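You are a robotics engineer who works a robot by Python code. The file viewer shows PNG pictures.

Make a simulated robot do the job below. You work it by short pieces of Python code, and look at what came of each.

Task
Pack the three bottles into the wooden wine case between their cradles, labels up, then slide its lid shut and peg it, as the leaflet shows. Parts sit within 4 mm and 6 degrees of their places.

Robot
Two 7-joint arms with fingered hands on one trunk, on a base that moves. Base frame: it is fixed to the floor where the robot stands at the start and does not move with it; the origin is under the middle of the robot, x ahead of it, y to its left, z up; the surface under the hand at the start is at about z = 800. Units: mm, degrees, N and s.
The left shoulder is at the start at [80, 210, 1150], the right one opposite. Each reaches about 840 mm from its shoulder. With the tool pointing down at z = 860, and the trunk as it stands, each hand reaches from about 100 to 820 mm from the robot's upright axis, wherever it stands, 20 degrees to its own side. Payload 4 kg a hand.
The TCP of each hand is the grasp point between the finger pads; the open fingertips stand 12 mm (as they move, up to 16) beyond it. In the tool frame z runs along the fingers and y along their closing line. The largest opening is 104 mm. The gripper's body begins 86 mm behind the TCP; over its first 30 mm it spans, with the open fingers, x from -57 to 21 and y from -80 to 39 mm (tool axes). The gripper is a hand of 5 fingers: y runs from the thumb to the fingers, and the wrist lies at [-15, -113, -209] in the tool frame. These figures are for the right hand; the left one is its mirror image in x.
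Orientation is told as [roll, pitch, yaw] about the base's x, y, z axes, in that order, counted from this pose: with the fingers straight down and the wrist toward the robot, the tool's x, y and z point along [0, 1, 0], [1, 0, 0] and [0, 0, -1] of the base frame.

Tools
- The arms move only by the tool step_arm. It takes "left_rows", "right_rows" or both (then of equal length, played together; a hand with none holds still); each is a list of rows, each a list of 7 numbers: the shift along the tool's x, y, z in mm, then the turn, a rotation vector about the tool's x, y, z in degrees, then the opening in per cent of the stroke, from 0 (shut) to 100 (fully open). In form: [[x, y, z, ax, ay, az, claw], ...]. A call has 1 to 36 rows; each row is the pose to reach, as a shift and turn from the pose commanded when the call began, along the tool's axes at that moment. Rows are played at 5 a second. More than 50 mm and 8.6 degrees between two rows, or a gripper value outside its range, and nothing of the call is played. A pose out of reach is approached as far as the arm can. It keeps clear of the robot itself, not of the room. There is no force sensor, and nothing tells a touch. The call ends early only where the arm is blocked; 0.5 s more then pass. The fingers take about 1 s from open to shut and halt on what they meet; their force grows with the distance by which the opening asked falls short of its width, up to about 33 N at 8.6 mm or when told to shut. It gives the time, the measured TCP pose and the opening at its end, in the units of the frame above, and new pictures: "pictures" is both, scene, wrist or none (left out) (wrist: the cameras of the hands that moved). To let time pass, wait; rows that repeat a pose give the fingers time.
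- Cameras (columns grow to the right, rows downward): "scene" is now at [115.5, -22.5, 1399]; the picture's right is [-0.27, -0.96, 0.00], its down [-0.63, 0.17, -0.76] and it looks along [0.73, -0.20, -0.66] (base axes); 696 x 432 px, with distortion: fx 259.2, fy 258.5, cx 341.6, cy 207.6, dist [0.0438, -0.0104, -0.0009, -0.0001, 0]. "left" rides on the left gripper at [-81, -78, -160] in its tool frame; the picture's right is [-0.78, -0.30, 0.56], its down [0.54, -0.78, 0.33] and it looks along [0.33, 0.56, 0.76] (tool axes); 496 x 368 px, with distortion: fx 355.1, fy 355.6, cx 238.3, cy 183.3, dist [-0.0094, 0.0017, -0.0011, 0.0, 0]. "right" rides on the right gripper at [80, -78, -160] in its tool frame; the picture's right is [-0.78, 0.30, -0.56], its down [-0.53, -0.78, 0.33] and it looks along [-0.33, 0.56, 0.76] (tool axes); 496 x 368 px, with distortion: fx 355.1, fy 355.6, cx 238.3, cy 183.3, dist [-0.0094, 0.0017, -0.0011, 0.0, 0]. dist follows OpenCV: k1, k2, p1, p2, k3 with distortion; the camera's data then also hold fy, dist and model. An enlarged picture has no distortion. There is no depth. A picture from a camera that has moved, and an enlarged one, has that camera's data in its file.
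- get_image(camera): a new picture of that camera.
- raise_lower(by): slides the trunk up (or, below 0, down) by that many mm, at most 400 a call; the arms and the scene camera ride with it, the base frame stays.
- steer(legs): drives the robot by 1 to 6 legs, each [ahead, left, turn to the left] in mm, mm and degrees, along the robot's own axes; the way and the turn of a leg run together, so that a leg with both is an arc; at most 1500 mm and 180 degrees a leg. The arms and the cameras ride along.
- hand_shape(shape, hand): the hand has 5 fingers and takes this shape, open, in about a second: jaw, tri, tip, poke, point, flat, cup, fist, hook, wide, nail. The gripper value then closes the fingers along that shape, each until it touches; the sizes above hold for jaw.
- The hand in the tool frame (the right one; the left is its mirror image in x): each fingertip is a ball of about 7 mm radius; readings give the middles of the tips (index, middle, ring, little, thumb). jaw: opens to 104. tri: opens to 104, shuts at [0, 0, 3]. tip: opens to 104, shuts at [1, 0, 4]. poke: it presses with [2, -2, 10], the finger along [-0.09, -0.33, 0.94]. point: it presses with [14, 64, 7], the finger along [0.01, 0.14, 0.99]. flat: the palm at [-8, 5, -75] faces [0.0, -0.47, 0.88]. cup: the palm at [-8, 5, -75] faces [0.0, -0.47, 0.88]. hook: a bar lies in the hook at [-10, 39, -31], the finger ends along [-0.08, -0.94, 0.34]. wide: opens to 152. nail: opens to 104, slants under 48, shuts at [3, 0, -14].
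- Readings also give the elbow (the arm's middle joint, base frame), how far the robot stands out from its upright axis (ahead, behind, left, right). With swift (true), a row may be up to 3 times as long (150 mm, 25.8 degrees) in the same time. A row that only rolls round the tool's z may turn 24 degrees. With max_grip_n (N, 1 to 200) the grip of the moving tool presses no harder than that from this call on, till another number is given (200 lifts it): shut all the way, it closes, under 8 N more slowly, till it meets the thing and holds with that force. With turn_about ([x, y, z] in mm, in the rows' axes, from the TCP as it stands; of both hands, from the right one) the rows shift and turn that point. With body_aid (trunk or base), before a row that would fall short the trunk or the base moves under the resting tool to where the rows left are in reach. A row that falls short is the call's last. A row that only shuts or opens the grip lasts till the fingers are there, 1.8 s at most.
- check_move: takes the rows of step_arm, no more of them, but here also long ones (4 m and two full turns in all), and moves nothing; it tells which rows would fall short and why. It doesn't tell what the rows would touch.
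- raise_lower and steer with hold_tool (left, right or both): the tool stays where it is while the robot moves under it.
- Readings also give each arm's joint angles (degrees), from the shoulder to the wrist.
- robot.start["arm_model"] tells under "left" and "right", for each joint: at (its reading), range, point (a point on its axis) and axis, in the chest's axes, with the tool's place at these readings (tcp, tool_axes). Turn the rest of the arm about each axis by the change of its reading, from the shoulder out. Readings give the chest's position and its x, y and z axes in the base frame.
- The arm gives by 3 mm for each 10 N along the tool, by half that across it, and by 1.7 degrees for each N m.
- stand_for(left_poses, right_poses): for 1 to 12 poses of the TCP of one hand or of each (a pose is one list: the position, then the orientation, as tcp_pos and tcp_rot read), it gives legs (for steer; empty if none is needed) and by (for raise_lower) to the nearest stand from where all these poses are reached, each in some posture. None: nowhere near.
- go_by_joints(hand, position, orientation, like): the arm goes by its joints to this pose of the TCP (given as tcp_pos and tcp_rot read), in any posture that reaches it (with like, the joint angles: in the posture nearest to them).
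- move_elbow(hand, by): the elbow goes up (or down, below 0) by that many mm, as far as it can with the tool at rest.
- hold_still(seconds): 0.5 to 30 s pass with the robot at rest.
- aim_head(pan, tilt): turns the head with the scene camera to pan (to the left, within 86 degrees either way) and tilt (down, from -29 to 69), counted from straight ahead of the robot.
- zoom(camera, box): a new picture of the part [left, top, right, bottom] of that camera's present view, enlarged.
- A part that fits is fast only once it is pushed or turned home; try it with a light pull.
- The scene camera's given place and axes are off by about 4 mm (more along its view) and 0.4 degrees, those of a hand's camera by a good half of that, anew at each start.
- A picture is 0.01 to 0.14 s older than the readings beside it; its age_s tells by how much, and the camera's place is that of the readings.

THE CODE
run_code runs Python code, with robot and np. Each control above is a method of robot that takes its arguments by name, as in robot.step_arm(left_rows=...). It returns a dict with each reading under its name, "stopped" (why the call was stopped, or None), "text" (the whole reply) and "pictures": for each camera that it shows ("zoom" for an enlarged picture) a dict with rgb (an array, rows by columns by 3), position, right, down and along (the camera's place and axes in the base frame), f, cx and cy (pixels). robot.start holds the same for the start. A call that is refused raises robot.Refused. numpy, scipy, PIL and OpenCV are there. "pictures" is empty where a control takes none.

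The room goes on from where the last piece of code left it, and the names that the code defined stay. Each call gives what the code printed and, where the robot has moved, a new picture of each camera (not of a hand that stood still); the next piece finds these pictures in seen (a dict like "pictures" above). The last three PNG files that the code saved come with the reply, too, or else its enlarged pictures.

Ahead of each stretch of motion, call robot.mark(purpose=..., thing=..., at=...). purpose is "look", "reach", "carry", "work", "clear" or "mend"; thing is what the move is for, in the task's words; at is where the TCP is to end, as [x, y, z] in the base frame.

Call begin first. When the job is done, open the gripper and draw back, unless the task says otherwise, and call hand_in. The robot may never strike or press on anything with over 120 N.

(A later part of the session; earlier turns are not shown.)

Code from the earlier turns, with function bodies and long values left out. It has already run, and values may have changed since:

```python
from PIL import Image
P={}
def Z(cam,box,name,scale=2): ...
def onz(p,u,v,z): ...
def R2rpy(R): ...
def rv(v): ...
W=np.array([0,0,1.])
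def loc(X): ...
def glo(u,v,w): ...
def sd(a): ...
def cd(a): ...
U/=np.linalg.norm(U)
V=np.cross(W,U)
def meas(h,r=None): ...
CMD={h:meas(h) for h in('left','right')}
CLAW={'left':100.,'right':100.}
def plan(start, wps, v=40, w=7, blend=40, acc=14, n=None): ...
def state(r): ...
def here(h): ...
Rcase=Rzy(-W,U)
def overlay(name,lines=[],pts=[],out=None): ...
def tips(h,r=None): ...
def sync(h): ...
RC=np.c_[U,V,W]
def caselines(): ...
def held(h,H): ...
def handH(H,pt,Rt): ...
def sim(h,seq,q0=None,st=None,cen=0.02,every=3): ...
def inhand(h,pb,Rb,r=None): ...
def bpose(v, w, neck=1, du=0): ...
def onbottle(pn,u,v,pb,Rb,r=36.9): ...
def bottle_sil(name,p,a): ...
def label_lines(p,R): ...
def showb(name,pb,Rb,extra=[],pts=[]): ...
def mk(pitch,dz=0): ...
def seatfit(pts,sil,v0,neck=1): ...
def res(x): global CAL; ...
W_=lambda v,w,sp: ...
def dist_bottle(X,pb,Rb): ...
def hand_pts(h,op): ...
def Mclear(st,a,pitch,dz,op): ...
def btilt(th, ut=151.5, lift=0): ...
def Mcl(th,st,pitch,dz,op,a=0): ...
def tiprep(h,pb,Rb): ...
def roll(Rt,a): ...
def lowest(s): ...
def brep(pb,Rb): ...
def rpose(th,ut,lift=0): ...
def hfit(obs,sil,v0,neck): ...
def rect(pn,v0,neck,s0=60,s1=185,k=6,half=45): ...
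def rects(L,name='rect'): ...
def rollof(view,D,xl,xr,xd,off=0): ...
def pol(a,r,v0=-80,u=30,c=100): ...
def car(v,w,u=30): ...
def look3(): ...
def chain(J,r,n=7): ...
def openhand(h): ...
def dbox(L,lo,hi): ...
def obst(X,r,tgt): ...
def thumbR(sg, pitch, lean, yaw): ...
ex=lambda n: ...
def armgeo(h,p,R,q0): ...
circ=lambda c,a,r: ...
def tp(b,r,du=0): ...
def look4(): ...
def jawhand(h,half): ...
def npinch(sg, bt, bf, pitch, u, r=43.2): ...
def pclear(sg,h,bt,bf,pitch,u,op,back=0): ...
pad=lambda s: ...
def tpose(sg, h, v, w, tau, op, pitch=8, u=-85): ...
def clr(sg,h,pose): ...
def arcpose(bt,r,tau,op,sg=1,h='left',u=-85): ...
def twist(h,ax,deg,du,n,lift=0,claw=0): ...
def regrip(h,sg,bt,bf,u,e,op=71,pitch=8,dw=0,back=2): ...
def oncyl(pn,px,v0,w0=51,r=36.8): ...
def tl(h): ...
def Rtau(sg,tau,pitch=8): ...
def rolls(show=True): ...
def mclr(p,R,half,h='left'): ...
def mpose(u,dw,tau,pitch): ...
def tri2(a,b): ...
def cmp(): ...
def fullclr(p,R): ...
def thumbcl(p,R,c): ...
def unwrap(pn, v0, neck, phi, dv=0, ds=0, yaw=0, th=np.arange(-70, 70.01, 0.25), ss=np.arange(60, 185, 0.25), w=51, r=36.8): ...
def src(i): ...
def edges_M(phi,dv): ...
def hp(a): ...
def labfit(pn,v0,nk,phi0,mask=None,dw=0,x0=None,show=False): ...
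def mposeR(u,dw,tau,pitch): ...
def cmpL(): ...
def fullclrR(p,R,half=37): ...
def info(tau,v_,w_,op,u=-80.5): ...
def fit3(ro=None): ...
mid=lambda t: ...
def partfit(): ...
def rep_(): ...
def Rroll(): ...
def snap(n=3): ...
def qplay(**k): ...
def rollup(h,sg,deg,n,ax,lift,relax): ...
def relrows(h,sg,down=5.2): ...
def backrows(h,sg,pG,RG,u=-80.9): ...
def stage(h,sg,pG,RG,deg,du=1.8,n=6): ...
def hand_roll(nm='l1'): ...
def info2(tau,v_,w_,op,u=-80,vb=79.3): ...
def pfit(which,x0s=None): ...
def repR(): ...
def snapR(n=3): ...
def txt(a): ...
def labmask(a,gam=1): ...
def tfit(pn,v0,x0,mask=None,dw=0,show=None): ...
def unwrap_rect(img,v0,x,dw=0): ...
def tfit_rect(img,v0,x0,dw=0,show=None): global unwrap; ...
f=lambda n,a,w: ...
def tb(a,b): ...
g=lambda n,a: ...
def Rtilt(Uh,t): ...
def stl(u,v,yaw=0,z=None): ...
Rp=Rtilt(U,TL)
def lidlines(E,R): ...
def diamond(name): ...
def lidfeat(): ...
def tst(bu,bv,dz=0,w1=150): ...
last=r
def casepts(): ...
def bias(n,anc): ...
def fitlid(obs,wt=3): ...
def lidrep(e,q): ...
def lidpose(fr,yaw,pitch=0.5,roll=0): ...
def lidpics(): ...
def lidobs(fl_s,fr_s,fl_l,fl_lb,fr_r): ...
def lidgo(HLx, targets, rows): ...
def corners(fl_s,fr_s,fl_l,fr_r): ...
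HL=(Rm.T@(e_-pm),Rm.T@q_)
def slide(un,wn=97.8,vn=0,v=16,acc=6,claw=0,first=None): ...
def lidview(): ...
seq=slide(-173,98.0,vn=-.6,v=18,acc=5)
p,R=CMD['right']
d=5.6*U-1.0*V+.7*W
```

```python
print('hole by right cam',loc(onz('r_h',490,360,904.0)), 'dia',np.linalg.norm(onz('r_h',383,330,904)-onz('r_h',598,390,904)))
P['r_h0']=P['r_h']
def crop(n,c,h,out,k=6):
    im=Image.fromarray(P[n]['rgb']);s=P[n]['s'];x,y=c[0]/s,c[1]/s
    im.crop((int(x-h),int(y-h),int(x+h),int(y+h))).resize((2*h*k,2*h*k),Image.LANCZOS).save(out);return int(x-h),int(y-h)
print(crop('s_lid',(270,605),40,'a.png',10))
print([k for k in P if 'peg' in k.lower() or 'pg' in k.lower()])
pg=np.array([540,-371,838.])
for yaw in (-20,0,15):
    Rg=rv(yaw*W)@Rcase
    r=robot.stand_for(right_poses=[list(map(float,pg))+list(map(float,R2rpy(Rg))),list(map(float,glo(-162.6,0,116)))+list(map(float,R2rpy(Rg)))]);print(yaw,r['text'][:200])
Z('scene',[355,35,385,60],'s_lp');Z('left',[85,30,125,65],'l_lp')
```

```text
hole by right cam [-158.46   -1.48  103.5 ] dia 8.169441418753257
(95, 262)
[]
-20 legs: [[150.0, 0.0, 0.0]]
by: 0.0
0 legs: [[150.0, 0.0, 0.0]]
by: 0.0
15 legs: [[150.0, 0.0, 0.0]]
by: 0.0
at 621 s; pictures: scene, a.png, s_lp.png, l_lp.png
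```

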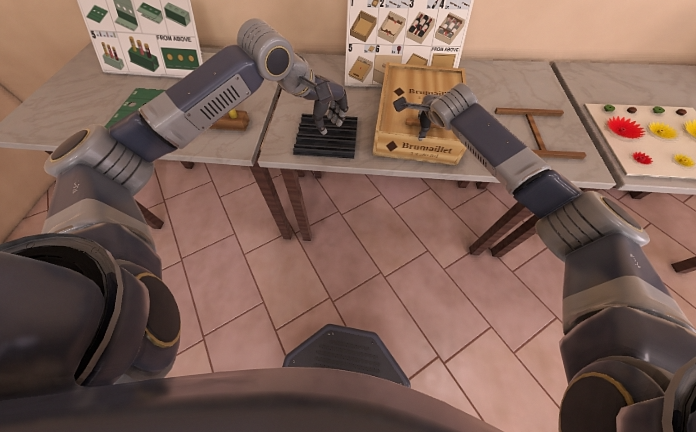

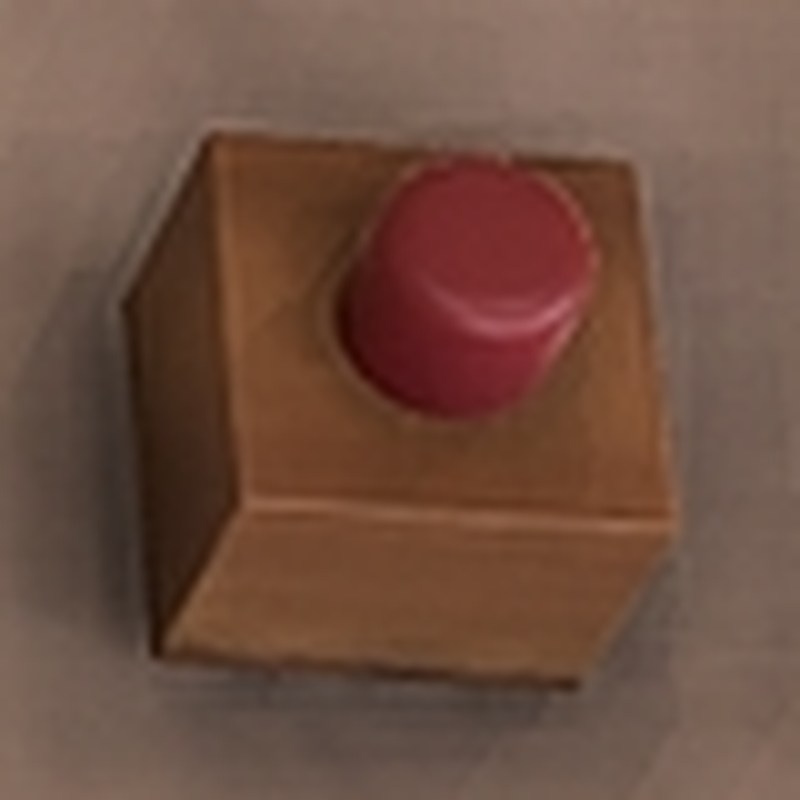

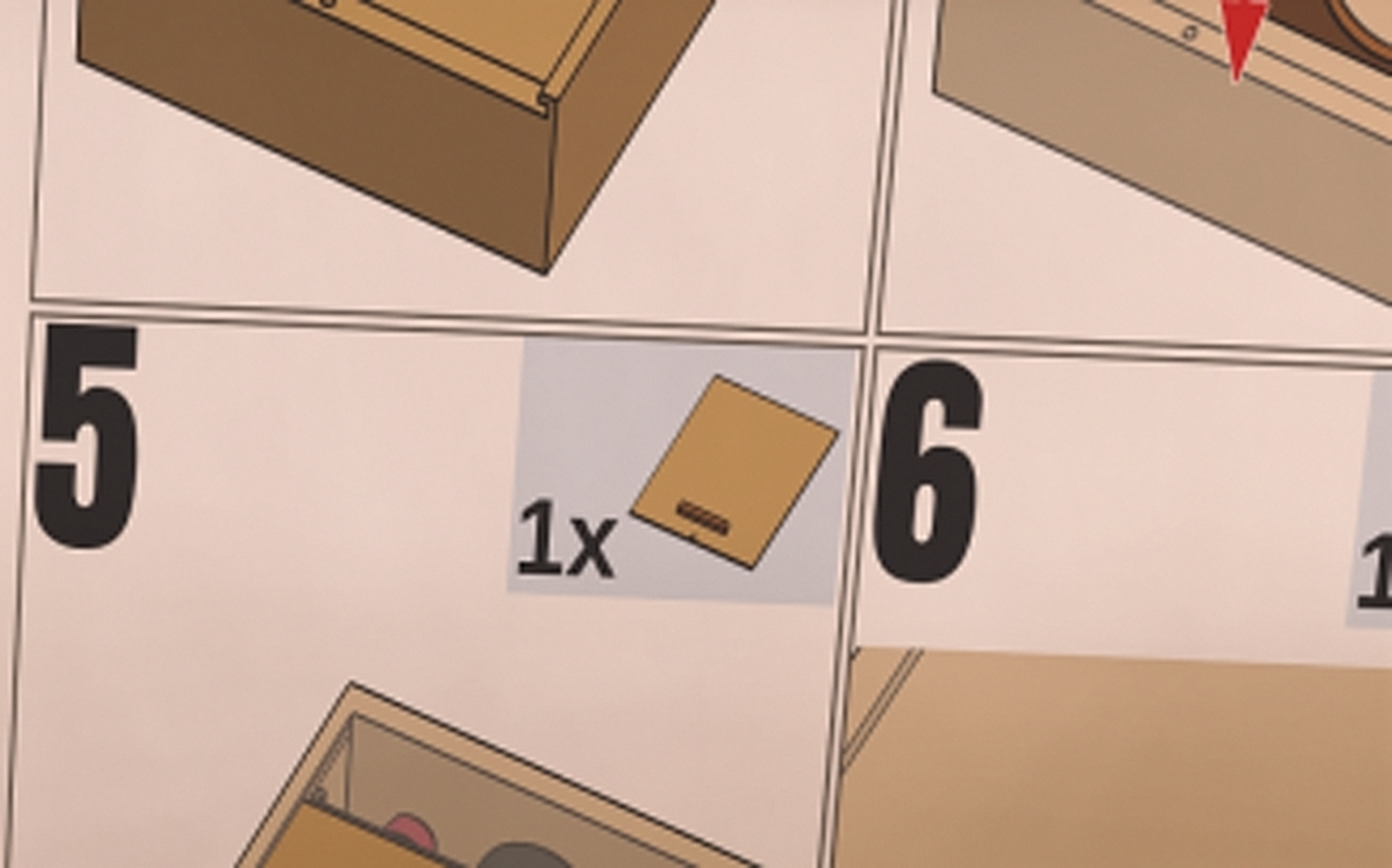

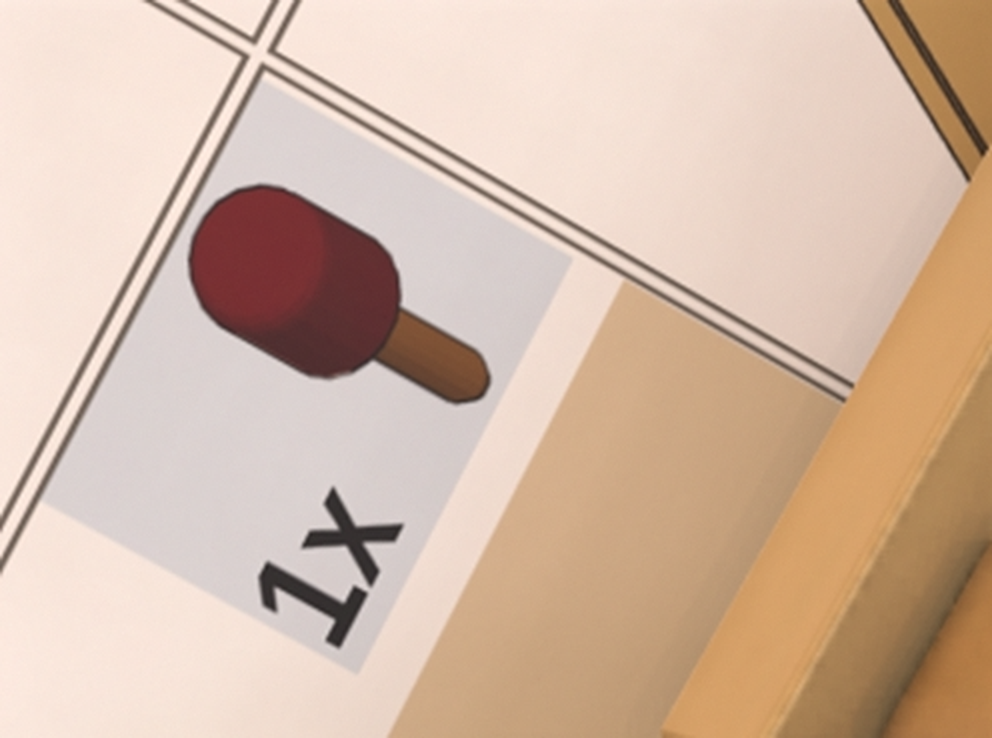

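```python
c2=lambda x,y:(2*(95+x/10),2*(262+y/10))
b1=onz('s_lid',*c2(153,658),800.5);b2=onz('s_lid',*c2(582,689),800.5);b0=onz('s_lid',*c2(122,305),800.5);print(b0,b1,b2,np.linalg.norm(b1-b2),np.linalg.norm(b1-b0))
for z in (824,827,830,833):
    t=[onz('s_lid',*c2(*a),z) for a in [(212,130),(243,503),(680,528),(636,160)]];print(z,np.round(t,1)[:,:2].tolist(),np.mean(t,0),'knob base',onz('s_lid',*c2(447,315),z))
for z in (838,841,844,847): print(z,onz('s_lid',*c2(487,243),z),np.linalg.norm(onz('s_lid',*c2(378,215),z)-onz('s_lid',*c2(598,268),z)))
for (bu,bv,yaw) in [(-650,-20,0),(-680,30,0),(-650,60,0),(-680,-40,0)]:
    st=stl(bu,bv,0);print('== base',bu,bv)
    Rg=rv(yaw*W)@Rcase
    a=(glo(-150+bu+869,0+bv-110,175),Rp,0);b=(glo(-120,-223,40),Rg,0);c=(glo(-120,-223,150),Rg,0);d=(glo(-162.6,0,116),Rg,0)
    sim('right',plan(a,[c,b],v=80)+plan(b,[c,d],v=80),st=st,every=3)
```

```text
[ 559.33 -359.11  800.5 ] [ 528.68 -354.99  800.5 ] [ 524.29 -386.72  800.5 ] 32.03971722383751 30.92176102389394
824 [[561.0, -360.4], [529.2, -355.8], [525.3, -387.3], [556.6, -391.6]] [ 543.02 -373.75  824.  ] knob base [ 544.1  -374.36  824.  ]
827 [[559.2, -359.2], [527.6, -354.6], [523.8, -386.0], [554.9, -390.3]] [ 541.37 -372.53  827.  ] knob base [ 542.45 -373.13  827.  ]
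830 [[557.5, -358.0], [526.0, -353.5], [522.2, -384.7], [553.2, -389.0]] [ 539.72 -371.3   830.  ] knob base [ 540.8 -371.9  830. ]
833 [[555.8, -356.9], [524.4, -352.3], [520.6, -383.4], [551.5, -387.6]] [ 538.07 -370.08  833.  ] knob base [ 539.14 -370.67  833.  ]
838 [ 542.23 -372.92  838.  ] 15.911537004206549
841 [ 540.54 -371.67  841.  ] 15.831460332403845
844 [ 538.86 -370.42  844.  ] 15.751383660601256
847 [ 537.18 -369.17  847.  ] 15.671306988798538
== base -650 -20
0 [ 20.  71. -70.  64.  33. -63.  44.] e0 elb [ 329. -452. 1103.] clr 245
3 [ 37.  65. -72.  89.  35. -75.  44.] e0 elb [ 261. -502. 1072.] clr 257
6 [ 55.  53. -86. 100.  29. -72.  43.] e0 elb [ 174. -512. 1022.] clr 211
9 [ 56.  48. -86.  98.  25. -69.  40.] e0 elb [ 165. -497. 1002.] clr 191
12 [ 49.  58. -77. 105.  35. -83.  44.] e0 elb [ 203. -517. 1044.] clr 265
15 [ 23.  62. -82. 101.  29. -90.  70.] e0 elb [ 304. -456. 1063.] clr 238
18 [ 12.  66. -85.  95.  30. -90.  79.] e0 elb [ 343. -416. 1082.] clr 235
== base -680 30
0 [ 19.  71. -69.  63.  33. -62.  44.] e0 elb [ 312. -396. 1103.] clr 236
3 [ 35.  66. -70.  81.  36. -71.  40.] e0 elb [ 252. -443. 1078.] clr 248
6 [ 56.  57. -79.  94.  37. -70.  33.] e0 elb [ 155. -468. 1037.] clr 233
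9 [ 57.  49. -81.  89.  31. -63.  30.] e0 elb [ 141. -445. 1004.] clr 185
12 [ 55.  54. -75.  94.  36. -72.  30.] e0 elb [ 155. -458. 1024.] clr 234
15 [ 38.  60. -78. 101.  32. -84.  52.] e0 elb [ 230. -441. 1049.] clr 245
18 [ 22.  62. -81.  97.  28. -87.  67.] e0 elb [ 288. -397. 1062.] clr 241
19 [ 21.  63. -82.  96.  29. -87.  69.] e0 elb [ 295. -393. 1067.] clr 241
== base -650 60
0 [ 20.  71. -69.  64.  33. -62.  44.] e0 elb [ 347. -374. 1103.] clr 229
3 [ 38.  66. -71.  84.  36. -71.  40.] e0 elb [ 277. -427. 1075.] clr 240
6 [ 65.  56. -80. 100.  40. -71.  29.] e0 elb [ 152. -451. 1033.] clr 239
9 [ 67.  46. -84.  95.  32. -64.  25.] e0 elb [ 137. -422.  995.] clr 185
12 [ 64.  51. -77. 100.  37. -73.  25.] e0 elb [ 152. -435. 1012.] clr 234
15 [ 47.  56. -80. 108.  31. -85.  50.] e0 elb [ 226. -431. 1036.] clr 244
18 [ 30.  59. -84. 106.  27. -89.  67.] e0 elb [ 294. -397. 1051.] clr 237
19 [ 29.  61. -85. 105.  27. -89.  69.] e0 elb [ 302. -394. 1057.] clr 237
== base -680 -40
0 [ 19.  71. -70.  64.  33. -63.  44.] e0 elb [ 296. -464. 1103.] clr 250
3 [ 34.  66. -72.  85.  35. -75.  44.] e0 elb [ 240. -508. 1076.] clr 262
6 [ 46.  54. -82.  93.  29. -70.  44.] e0 elb [ 174. -515. 1027.] clr 208
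9 [ 47.  50. -82.  91.  26. -68.  42.] e0 elb [ 167. -504. 1010.] clr 191
12 [ 42.  60. -74.  97.  35. -81.  45.] e0 elb [ 201. -520. 1052.] clr 265
15 [ 18.  64. -79.  93.  29. -87.  68.] e0 elb [ 289. -450. 1070.] clr 241
18 [  7.  67. -81.  87.  30. -87.  76.] e0 elb [ 320. -408. 1084.] clr 241
at 621 s; pictures: none, as the robot has not moved
```

```python
p,R=CMD['right']
robot.mark(purpose='clear',thing='lid',at=list(map(float,p+45*W)))
qplay(right=[(p,R,58)])
print(last['right_width'],((meas('right')[0]-CMD['right'][0])@RC).round(1),[loc(t).round(1).tolist() for t in tips('right')])
```

```text
61.4 [-0.5  0.3 -2.1] [[-104.1, 6.8, 111.4], [-102.9, -9.6, 111.6], [-104.3, -25.6, 114.7], [-105.1, -42.3, 126.9], [-179.8, 1.8, 99.0]]
at 622 s; pictures: scene, right
```

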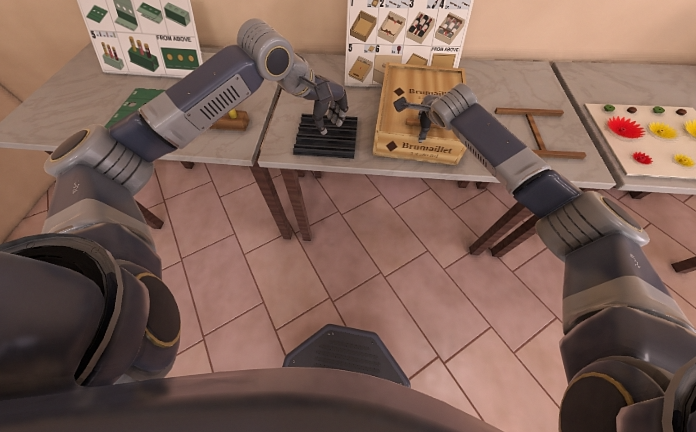

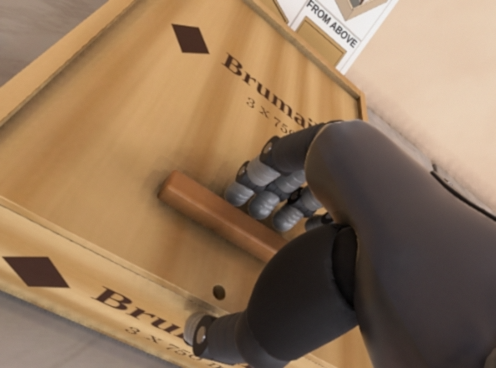

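```python
sync('right');p,R=CMD['right']
PEG=np.array([541.2,-372.4,827.0])
RP=Rtilt(U,2.0)
tg=glo(loc(PEG)[0]-140,loc(PEG)[1]+50,150)
seq=plan(here('right'),[(p+22*W-2.5*U,R,62,13),(p+62*W-20*U-20*V,R,70),(tg,RP,90)],v=36,w=6,blend=25,acc=10)
print([loc(s_[0]).round().tolist() for s_ in seq])
qplay(right=seq[:4])  if False else None
robot.mark(purpose='reach',thing='peg',at=list(map(float,PEG+12*W)))
qplay(right=seq)
r=robot.hand_shape(shape='tri',hand='right');last=r;CLAW['right']=100
print(np.array(r['right_fingertips']),r['right_width'])
r=robot.steer(legs=[[140,-50,0]]);last=r;sync('left');sync('right');state(r)
Z('right',[100,150,400,368],'r_p');overlay('r_p',[],[PEG+14*W,PEG]);Z('left',[380,0,496,110],'l_h');Z('scene',[360,90,560,220],'s_c');overlay('s_c',caselines()[:2],[PEG+14*W])
```

```text
[[-142.0, 1.0, 115.0], [-144.0, 0.0, 129.0], [-151.0, -7.0, 148.0], [-165.0, -25.0, 167.0], [-183.0, -53.0, 166.0], [-200.0, -81.0, 162.0], [-217.0, -109.0, 159.0], [-234.0, -135.0, 155.0], [-246.0, -156.0, 152.0], [-254.0, -169.0, 151.0], [-258.0, -175.0, 150.0]]
[[  8.2  57.7   2.4]
 [ -9.   58.8   4.1]
 [-25.8  -7.4 -50.4]
 [-37.1  -9.  -55.8]
 [  0.1 -59.3   2.1]] 103.2
left p [ 614.    36.1 1001.8] loc [-138.46  189.88  201.3 ] rpy [-0.1, -0.2, -47.2] w 29.3 | err [0. 0. 0.] [0.0, 0.0, 0.0] 
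   q [38.8, 77.1, -73.0, 84.1, 70.7, -67.8, 6.6] elb [384.6, 373.6, 1127.2]
right p [ 545.6 -372.6  953.8] loc [-113.86 -223.77  153.3 ] rpy [-0.3, -1.9, -12.6] w 101.6 | err [0. 0. 0.] [0.0, 0.0, 0.0] 
   q [53.0, 66.2, -71.3, 84.9, 47.0, -69.5, 25.6] elb [145.4, -436.9, 1075.5]
t 627.4 stopped None chest [16.6, 40.1, 1201.4]
at 627 s; pictures: scene, right, left, r_p.png, l_h.png, s_c.png
```

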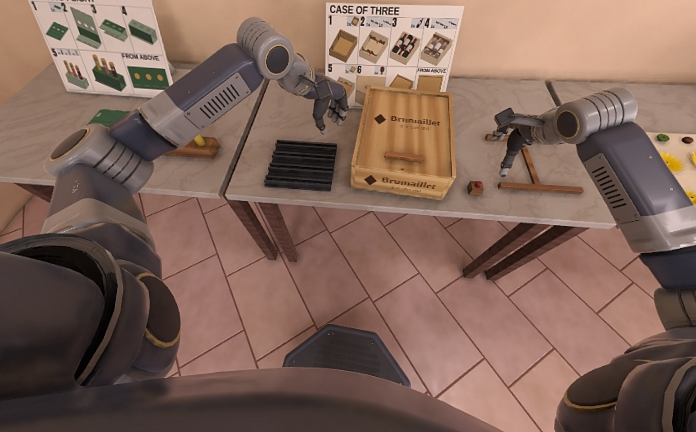

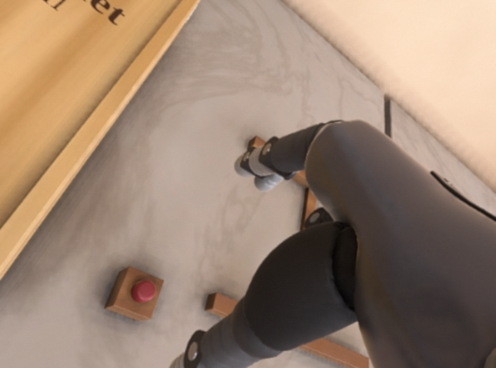

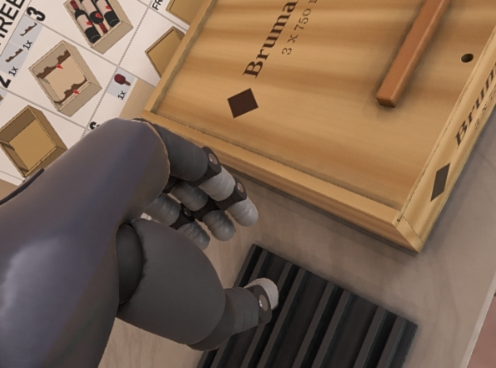

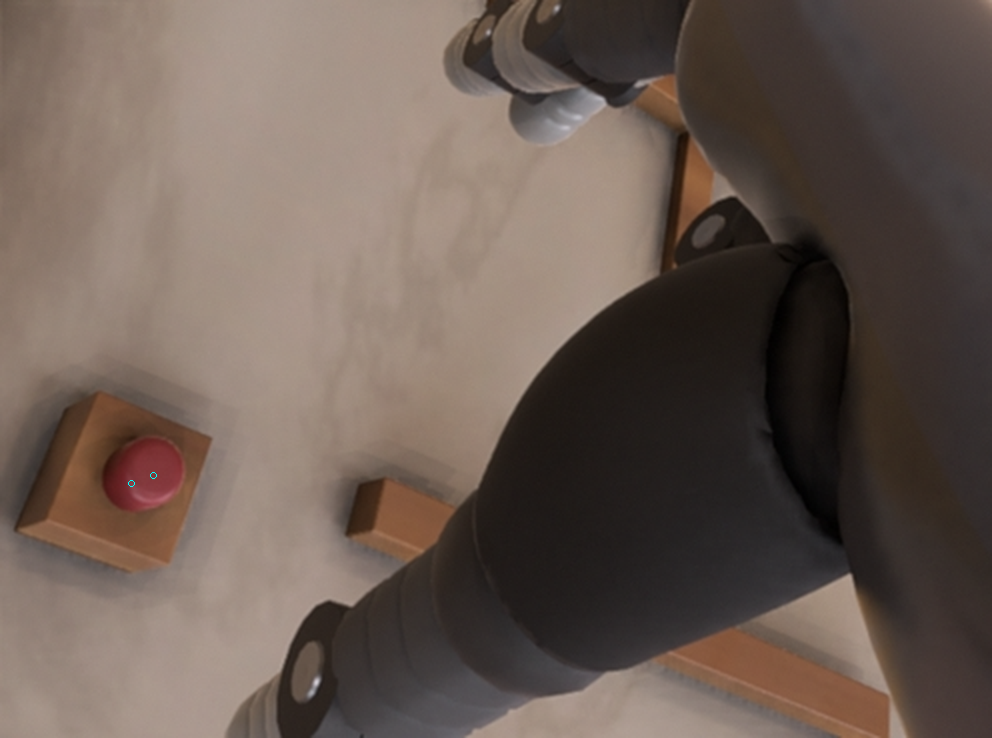

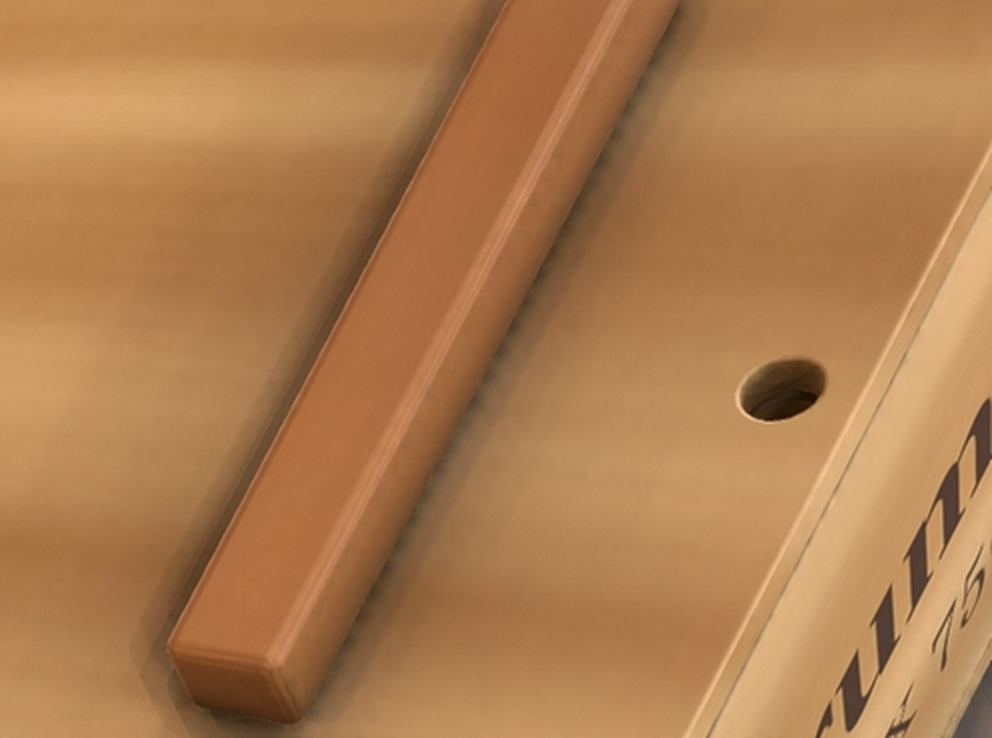

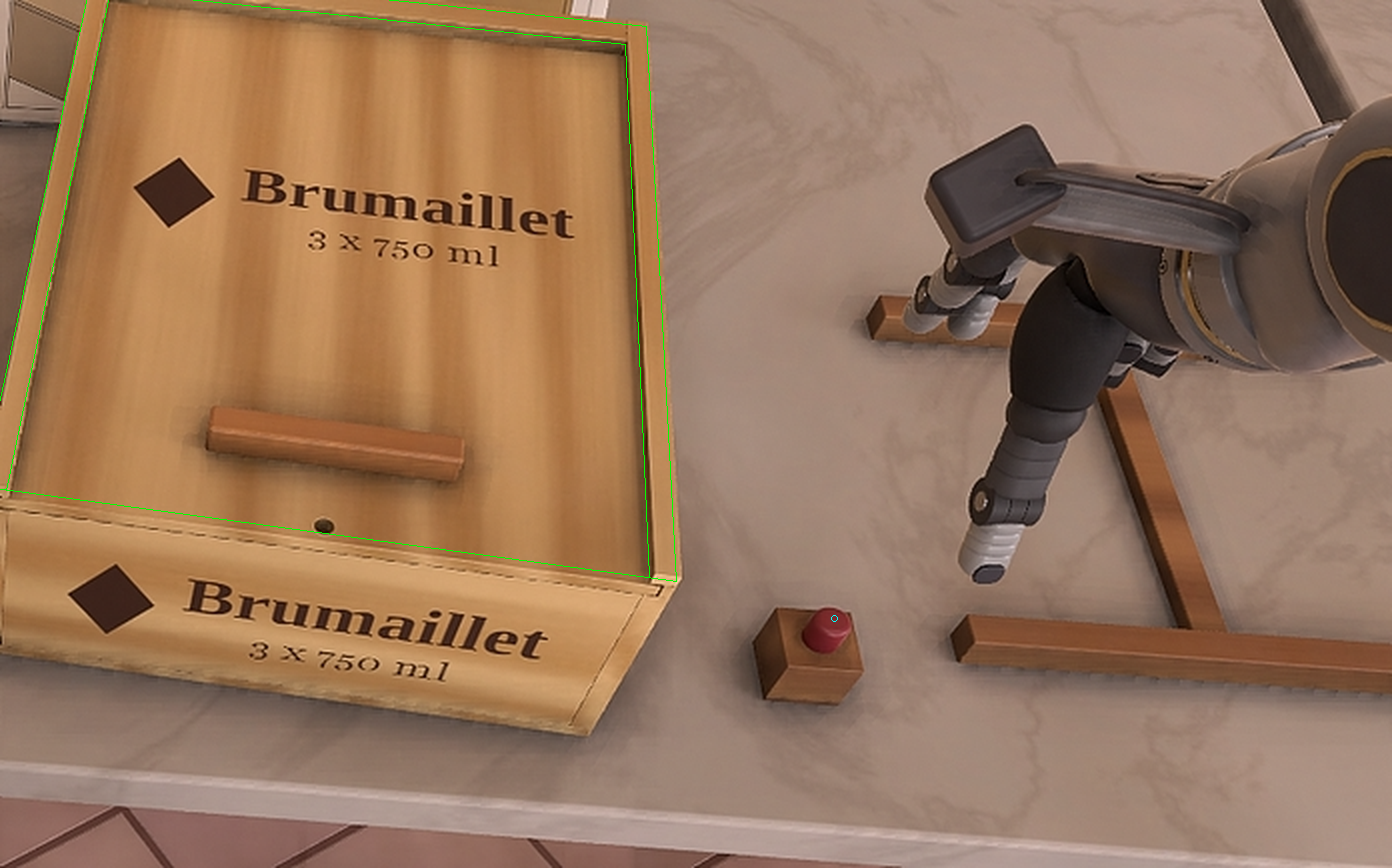

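```python
gP=PEG+12*W-1.5*U
seq=plan(here('right'),[(gP+60*W,RP,50),(gP+17*W,RP,32,16)],v=28,w=5,blend=20,acc=10);print(len(seq))
qplay(right=seq)
print(last['time'],((meas('right')[0]-gP)@RC).round(1),np.array(last['right_fingertips']))
def circ(c,r,Q=RC): return [c+Q@[r*cd(a),r*sd(a),0] for a in range(0,361,15)]
Z('right',[160,190,290,310],'r_p');overlay('r_p',[circ(PEG+14*W,8),circ(PEG,8)],tips('right'))
Z('scene',[460,160,500,200],'s_p');overlay('s_p',[circ(PEG+14*W,8),circ(PEG,8)],tips('right'))
```

```text
7
629.3 [-0.3 -1.1 16.8] [[  7.5  22.1   4.4]
 [ -9.   22.    2.8]
 [-25.6  -7.2 -56.4]
 [-35.2  -7.9 -62. ]
 [  0.5 -19.9   1.5]]
at 629 s; pictures: scene, right, r_p.png, s_p.png
```

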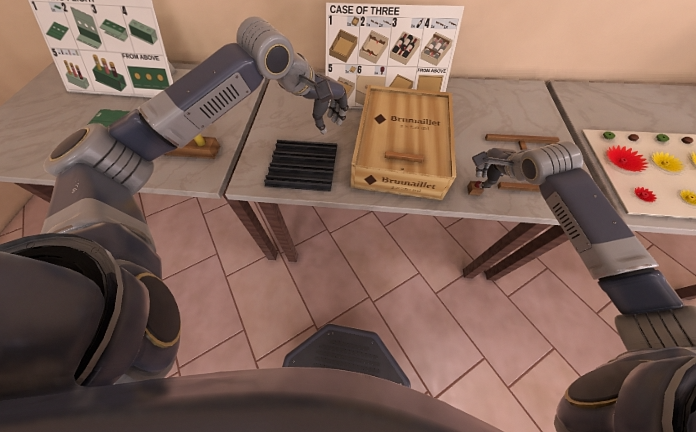

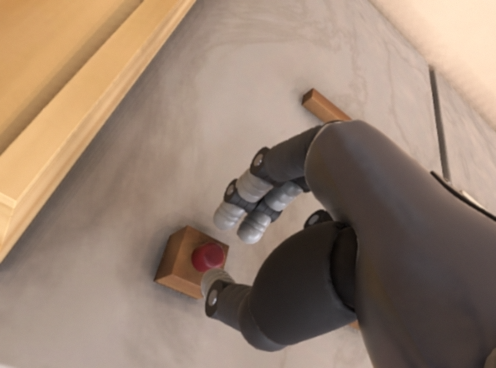

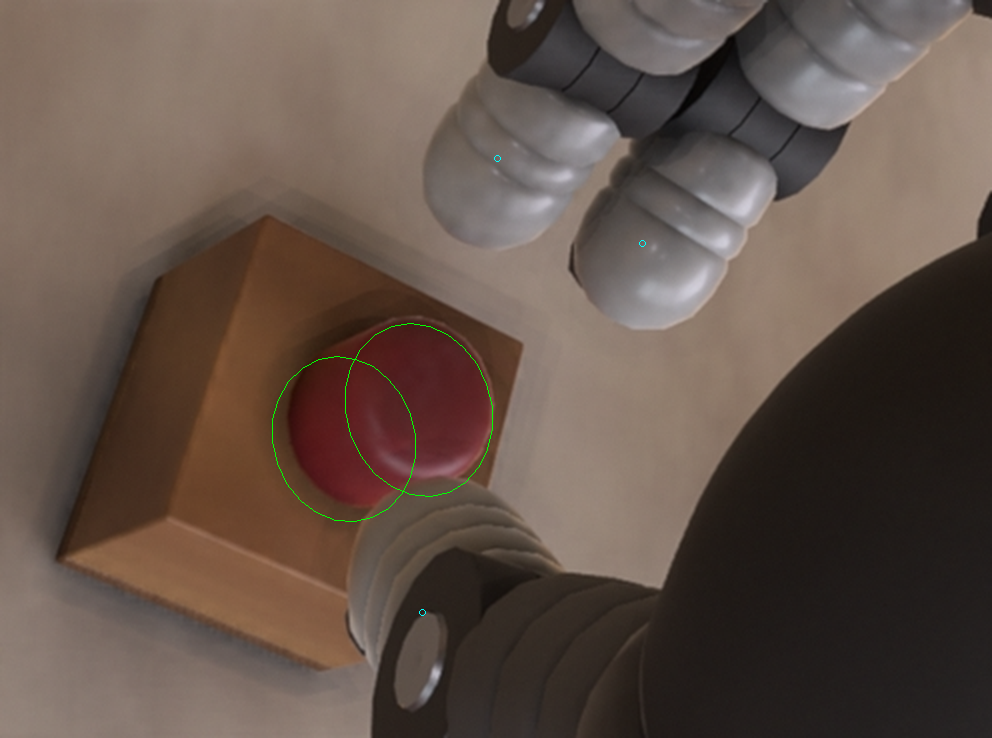

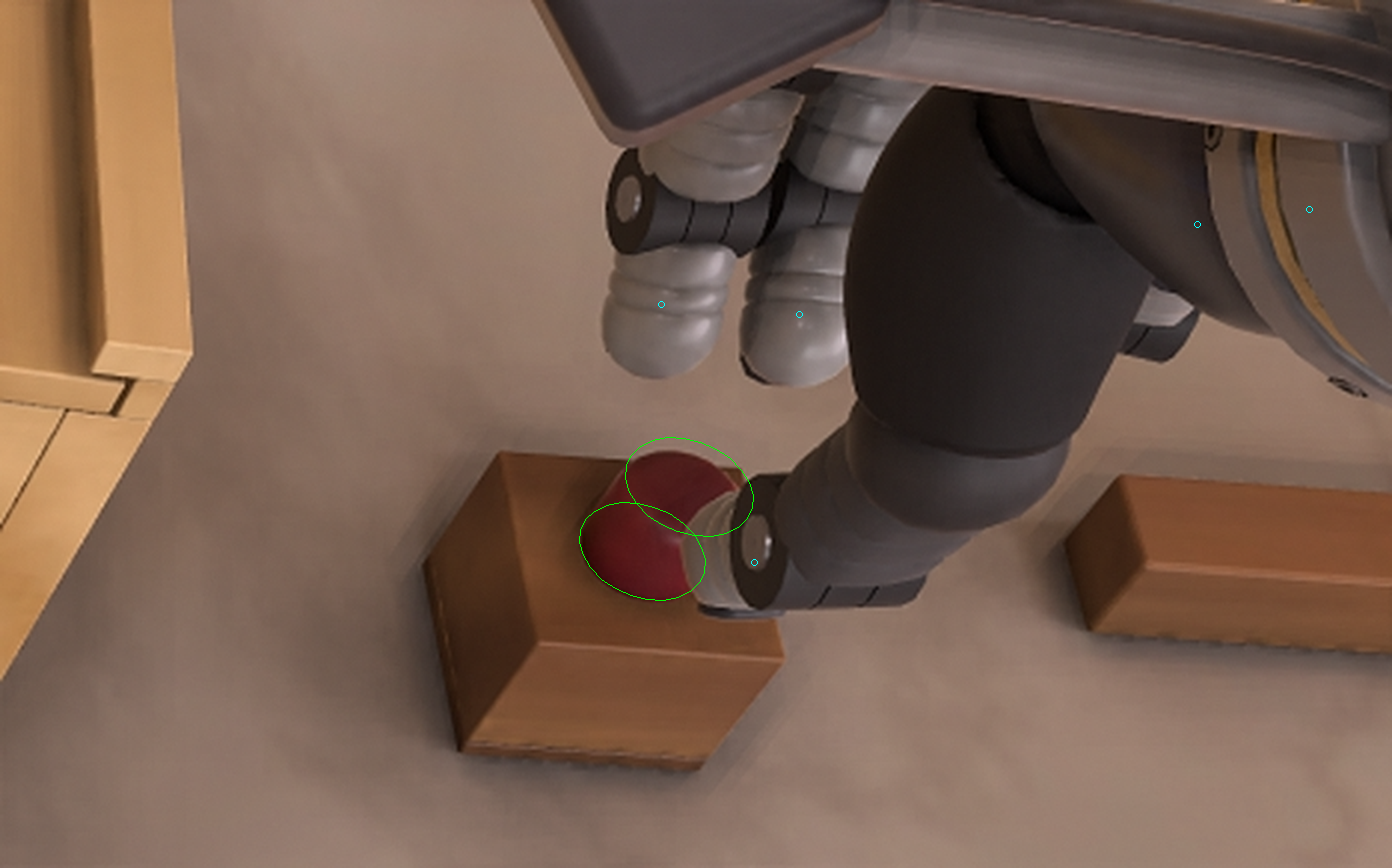

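```python
p,R=CMD['right'];p1=p-16.3*W+.9*V
qplay(right=[(p+(p1-p)*.4,R,31),(p+(p1-p)*.85,R,29),(p1,R,26),(p1,R,12),(p1,R,0),(p1,R,0)],max_grip_n=14)
print(last['time'],((meas('right')[0]-gP)@RC).round(1),last['right_width'],np.array(last['right_fingertips']))
print([((t-PEG)@RC).round(1).tolist() for t in tips('right')])
Z('right',[160,190,290,310],'r_p');overlay('r_p',[circ(PEG+14*W,8),circ(PEG,8)],tips('right'))
Z('scene',[460,160,500,200],'s_p');overlay('s_p',[circ(PEG+14*W,8),circ(PEG,8)],tips('right'))
```

```text
632.2 [-0.3  0.2 -0.6] 12.4 [[  8.7  11.6   3.3]
 [ -8.8  11.8   3. ]
 [-25.2  -6.9 -63. ]
 [-35.9  -7.1 -68.4]
 [  0.5 -10.3   1.6]]
[[9.9, 8.9, 8.4], [10.1, -8.5, 8.8], [-10.6, -24.7, 74.3], [-11.0, -35.4, 79.7], [-12.0, 0.6, 9.5]]
at 632 s; pictures: scene, right, r_p.png, s_p.png
```

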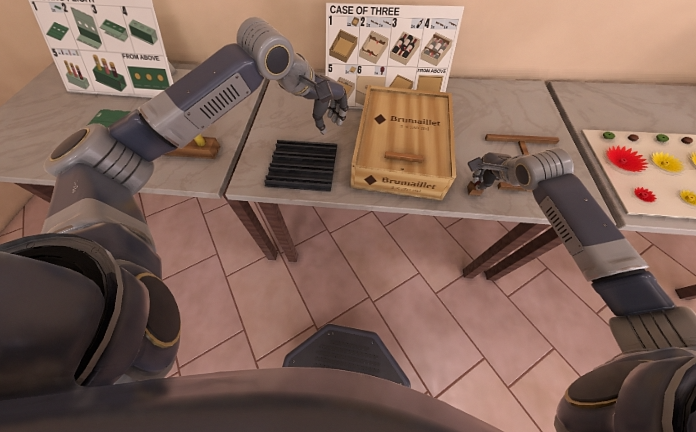

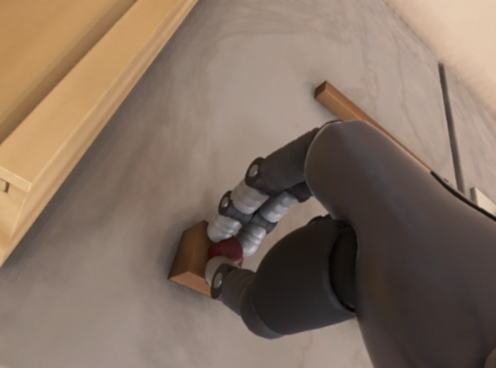

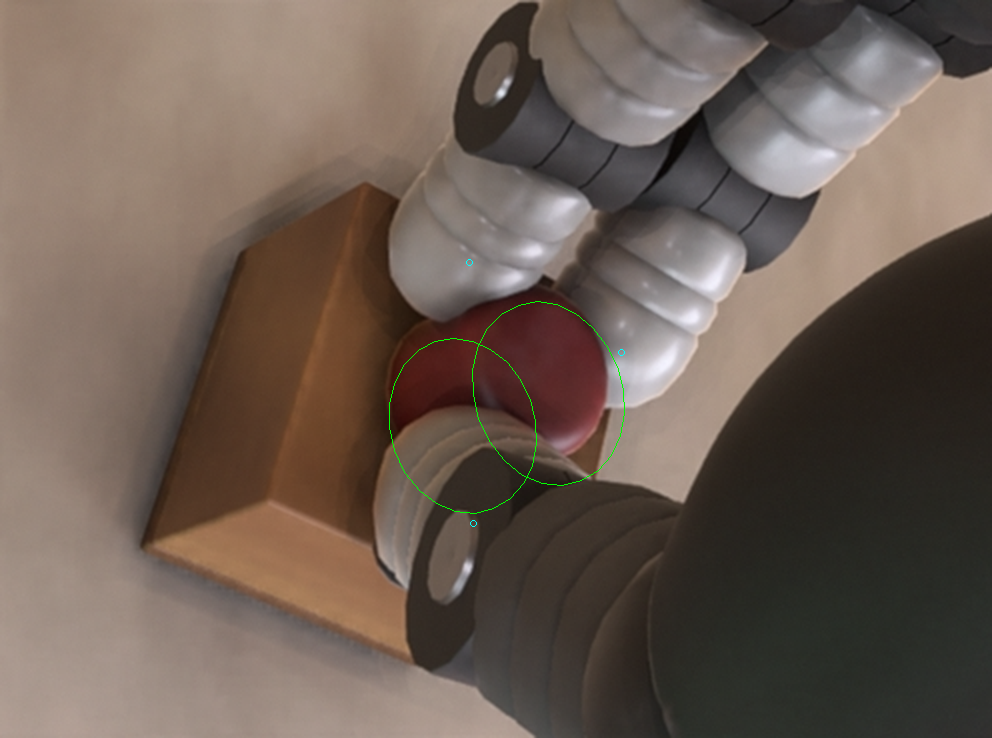

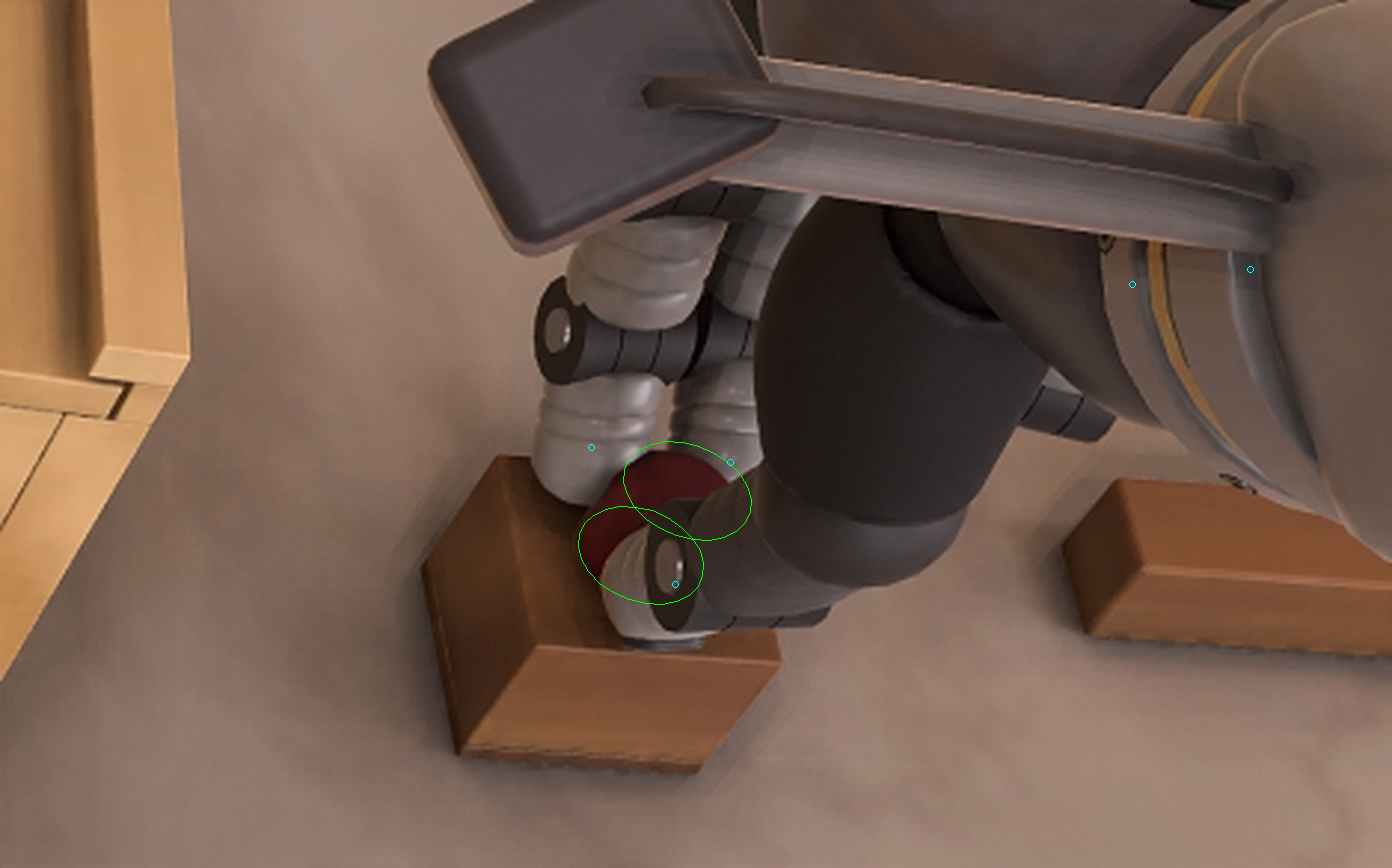

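```python
pm,Rm=meas('right');HP=(Rm.T@(PEG-pm),Rm.T@RC)
p,R=CMD['right']
robot.mark(purpose='carry',thing='peg',at=list(map(float,glo(-164,0,115.5))))
qplay(right=[(p+W*h,R,0) for h in (3,9,17,26,34,40)])
print(last['time'],((meas('right')[0]-CMD['right'][0])@RC).round(1),last['right_width'],np.array(last['right_fingertips']))
def peglines(c,Q,L=24): return [circ(c+Q@[0,0,14],8,Q),circ(c,8,Q),circ(c-Q@[0,0,L-3],3,Q),[c,c-Q@[0,0,L]]]
Z('right',[170,215,260,290],'r_p');overlay('r_p',peglines(*held('right',HP)))
Z('scene',[462,155,502,200],'s_p');overlay('s_p',peglines(*held('right',HP)))
```

```text
633.7 [ 1.   0.3 -1. ] 12.4 [[  8.7  11.6   3.3]
 [ -8.8  11.8   3. ]
 [-25.   -5.  -66.2]
 [-36.6  -4.4 -70.2]
 [  0.5 -10.3   1.6]]
at 634 s; pictures: scene, right, r_p.png, s_p.png
```

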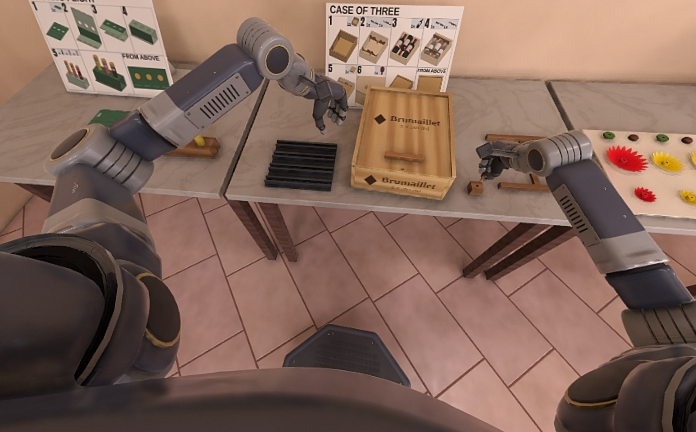

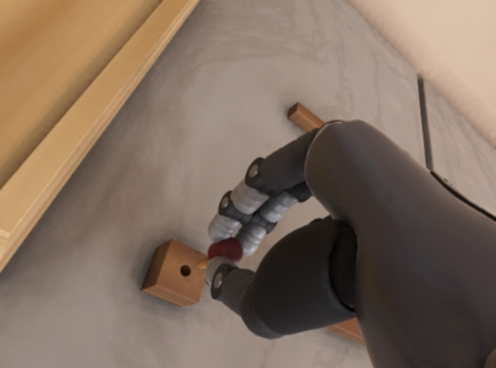

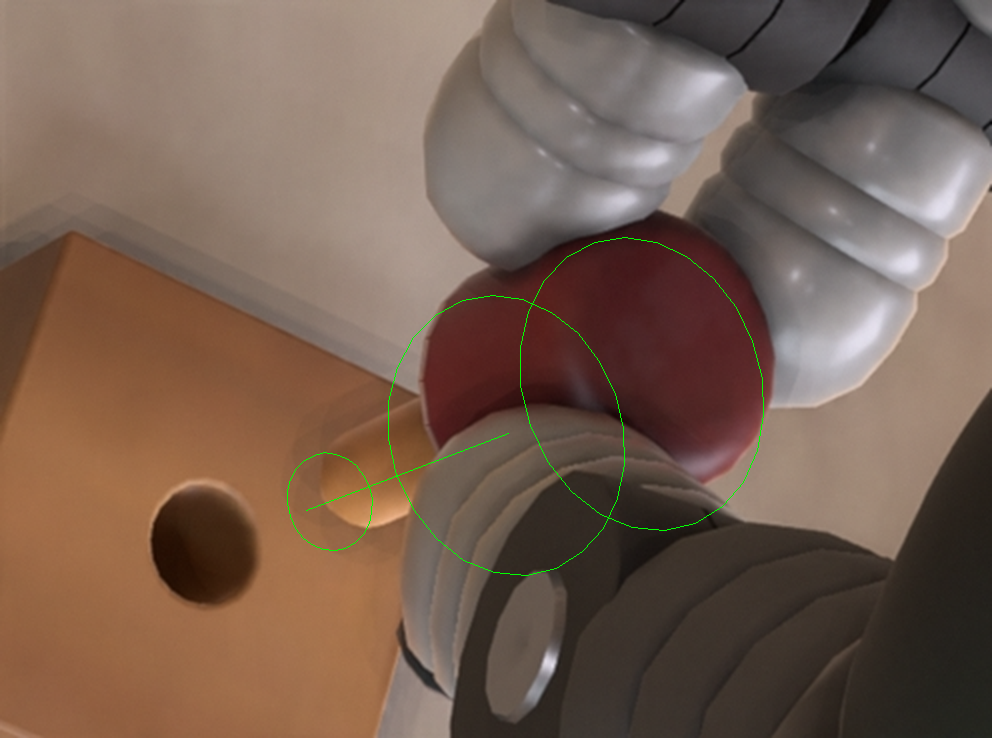

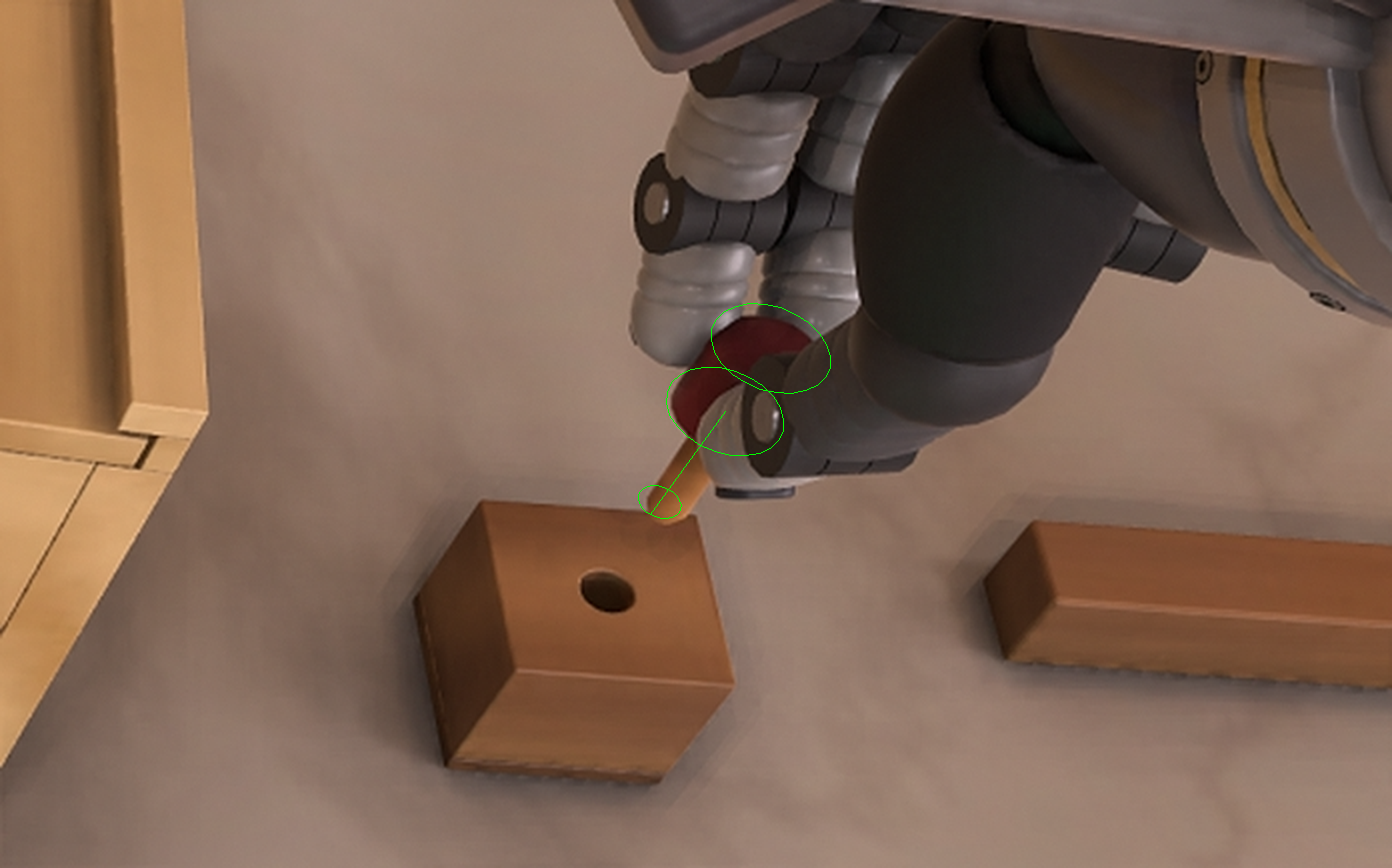

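```python
hole=glo(-162.6,0,103.5)
print('hole by left',loc(onz('l_h',782,390,904)))
sync('right');p,R=CMD['right']
pt,Rt=handH(HP,hole+29.5*W,RC)
seq=plan(here('right'),[(p+85*W,R,0),(pt+22*W-15*V,Rt,0),(pt,Rt,0,12)],v=36,w=5,blend=35,acc=10)
print([loc(s_[0]-34*W).round().tolist() for s_ in seq])
qplay(right=seq)
def pegview(ov=True):
    c,Q=held('right',HP);print(last['time'],'base',loc(c).round(1),'tip',loc(c-Q@[0,0,22]).round(1),'err',((meas('right')[0]-CMD['right'][0])@RC).round(1),last['right_width'],np.array(last['right_fingertips'])[[0,1,4]].tolist())
    Z('right',[170,225,250,290],'r_p');Z('left',[435,10,495,75],'l_p');Z('scene',[388,148,416,178],'s_p')
    if ov:
        for n in('r_p','l_p','s_p'): overlay(n,[circ(hole,3.5)],[c-Q@[0,0,22],c])
pegview()
```

```text
hole by left [-161.64   -3.33  103.5 ]
[[-119.0, -223.0, 51.0], [-119.0, -223.0, 67.0], [-119.0, -223.0, 91.0], [-121.0, -215.0, 121.0], [-127.0, -185.0, 130.0], [-134.0, -152.0, 130.0], [-141.0, -120.0, 131.0], [-149.0, -87.0, 131.0], [-156.0, -55.0, 132.0], [-162.0, -28.0, 132.0], [-164.0, -11.0, 126.0], [-164.0, -4.0, 116.0], [-164.0, 0.0, 110.0]]
636.8 base [-163.7   -0.2  132.9] tip [-163.7   -0.2  110.9] err [-1.2 -0.2 -0.1] 12.4 [[9.2, 8.1, 2.5], [-10.0, 11.2, 2.8], [1.1, -9.7, 0.7]]
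at 637 s; pictures: scene, right, r_p.png, l_p.png, s_p.png
```

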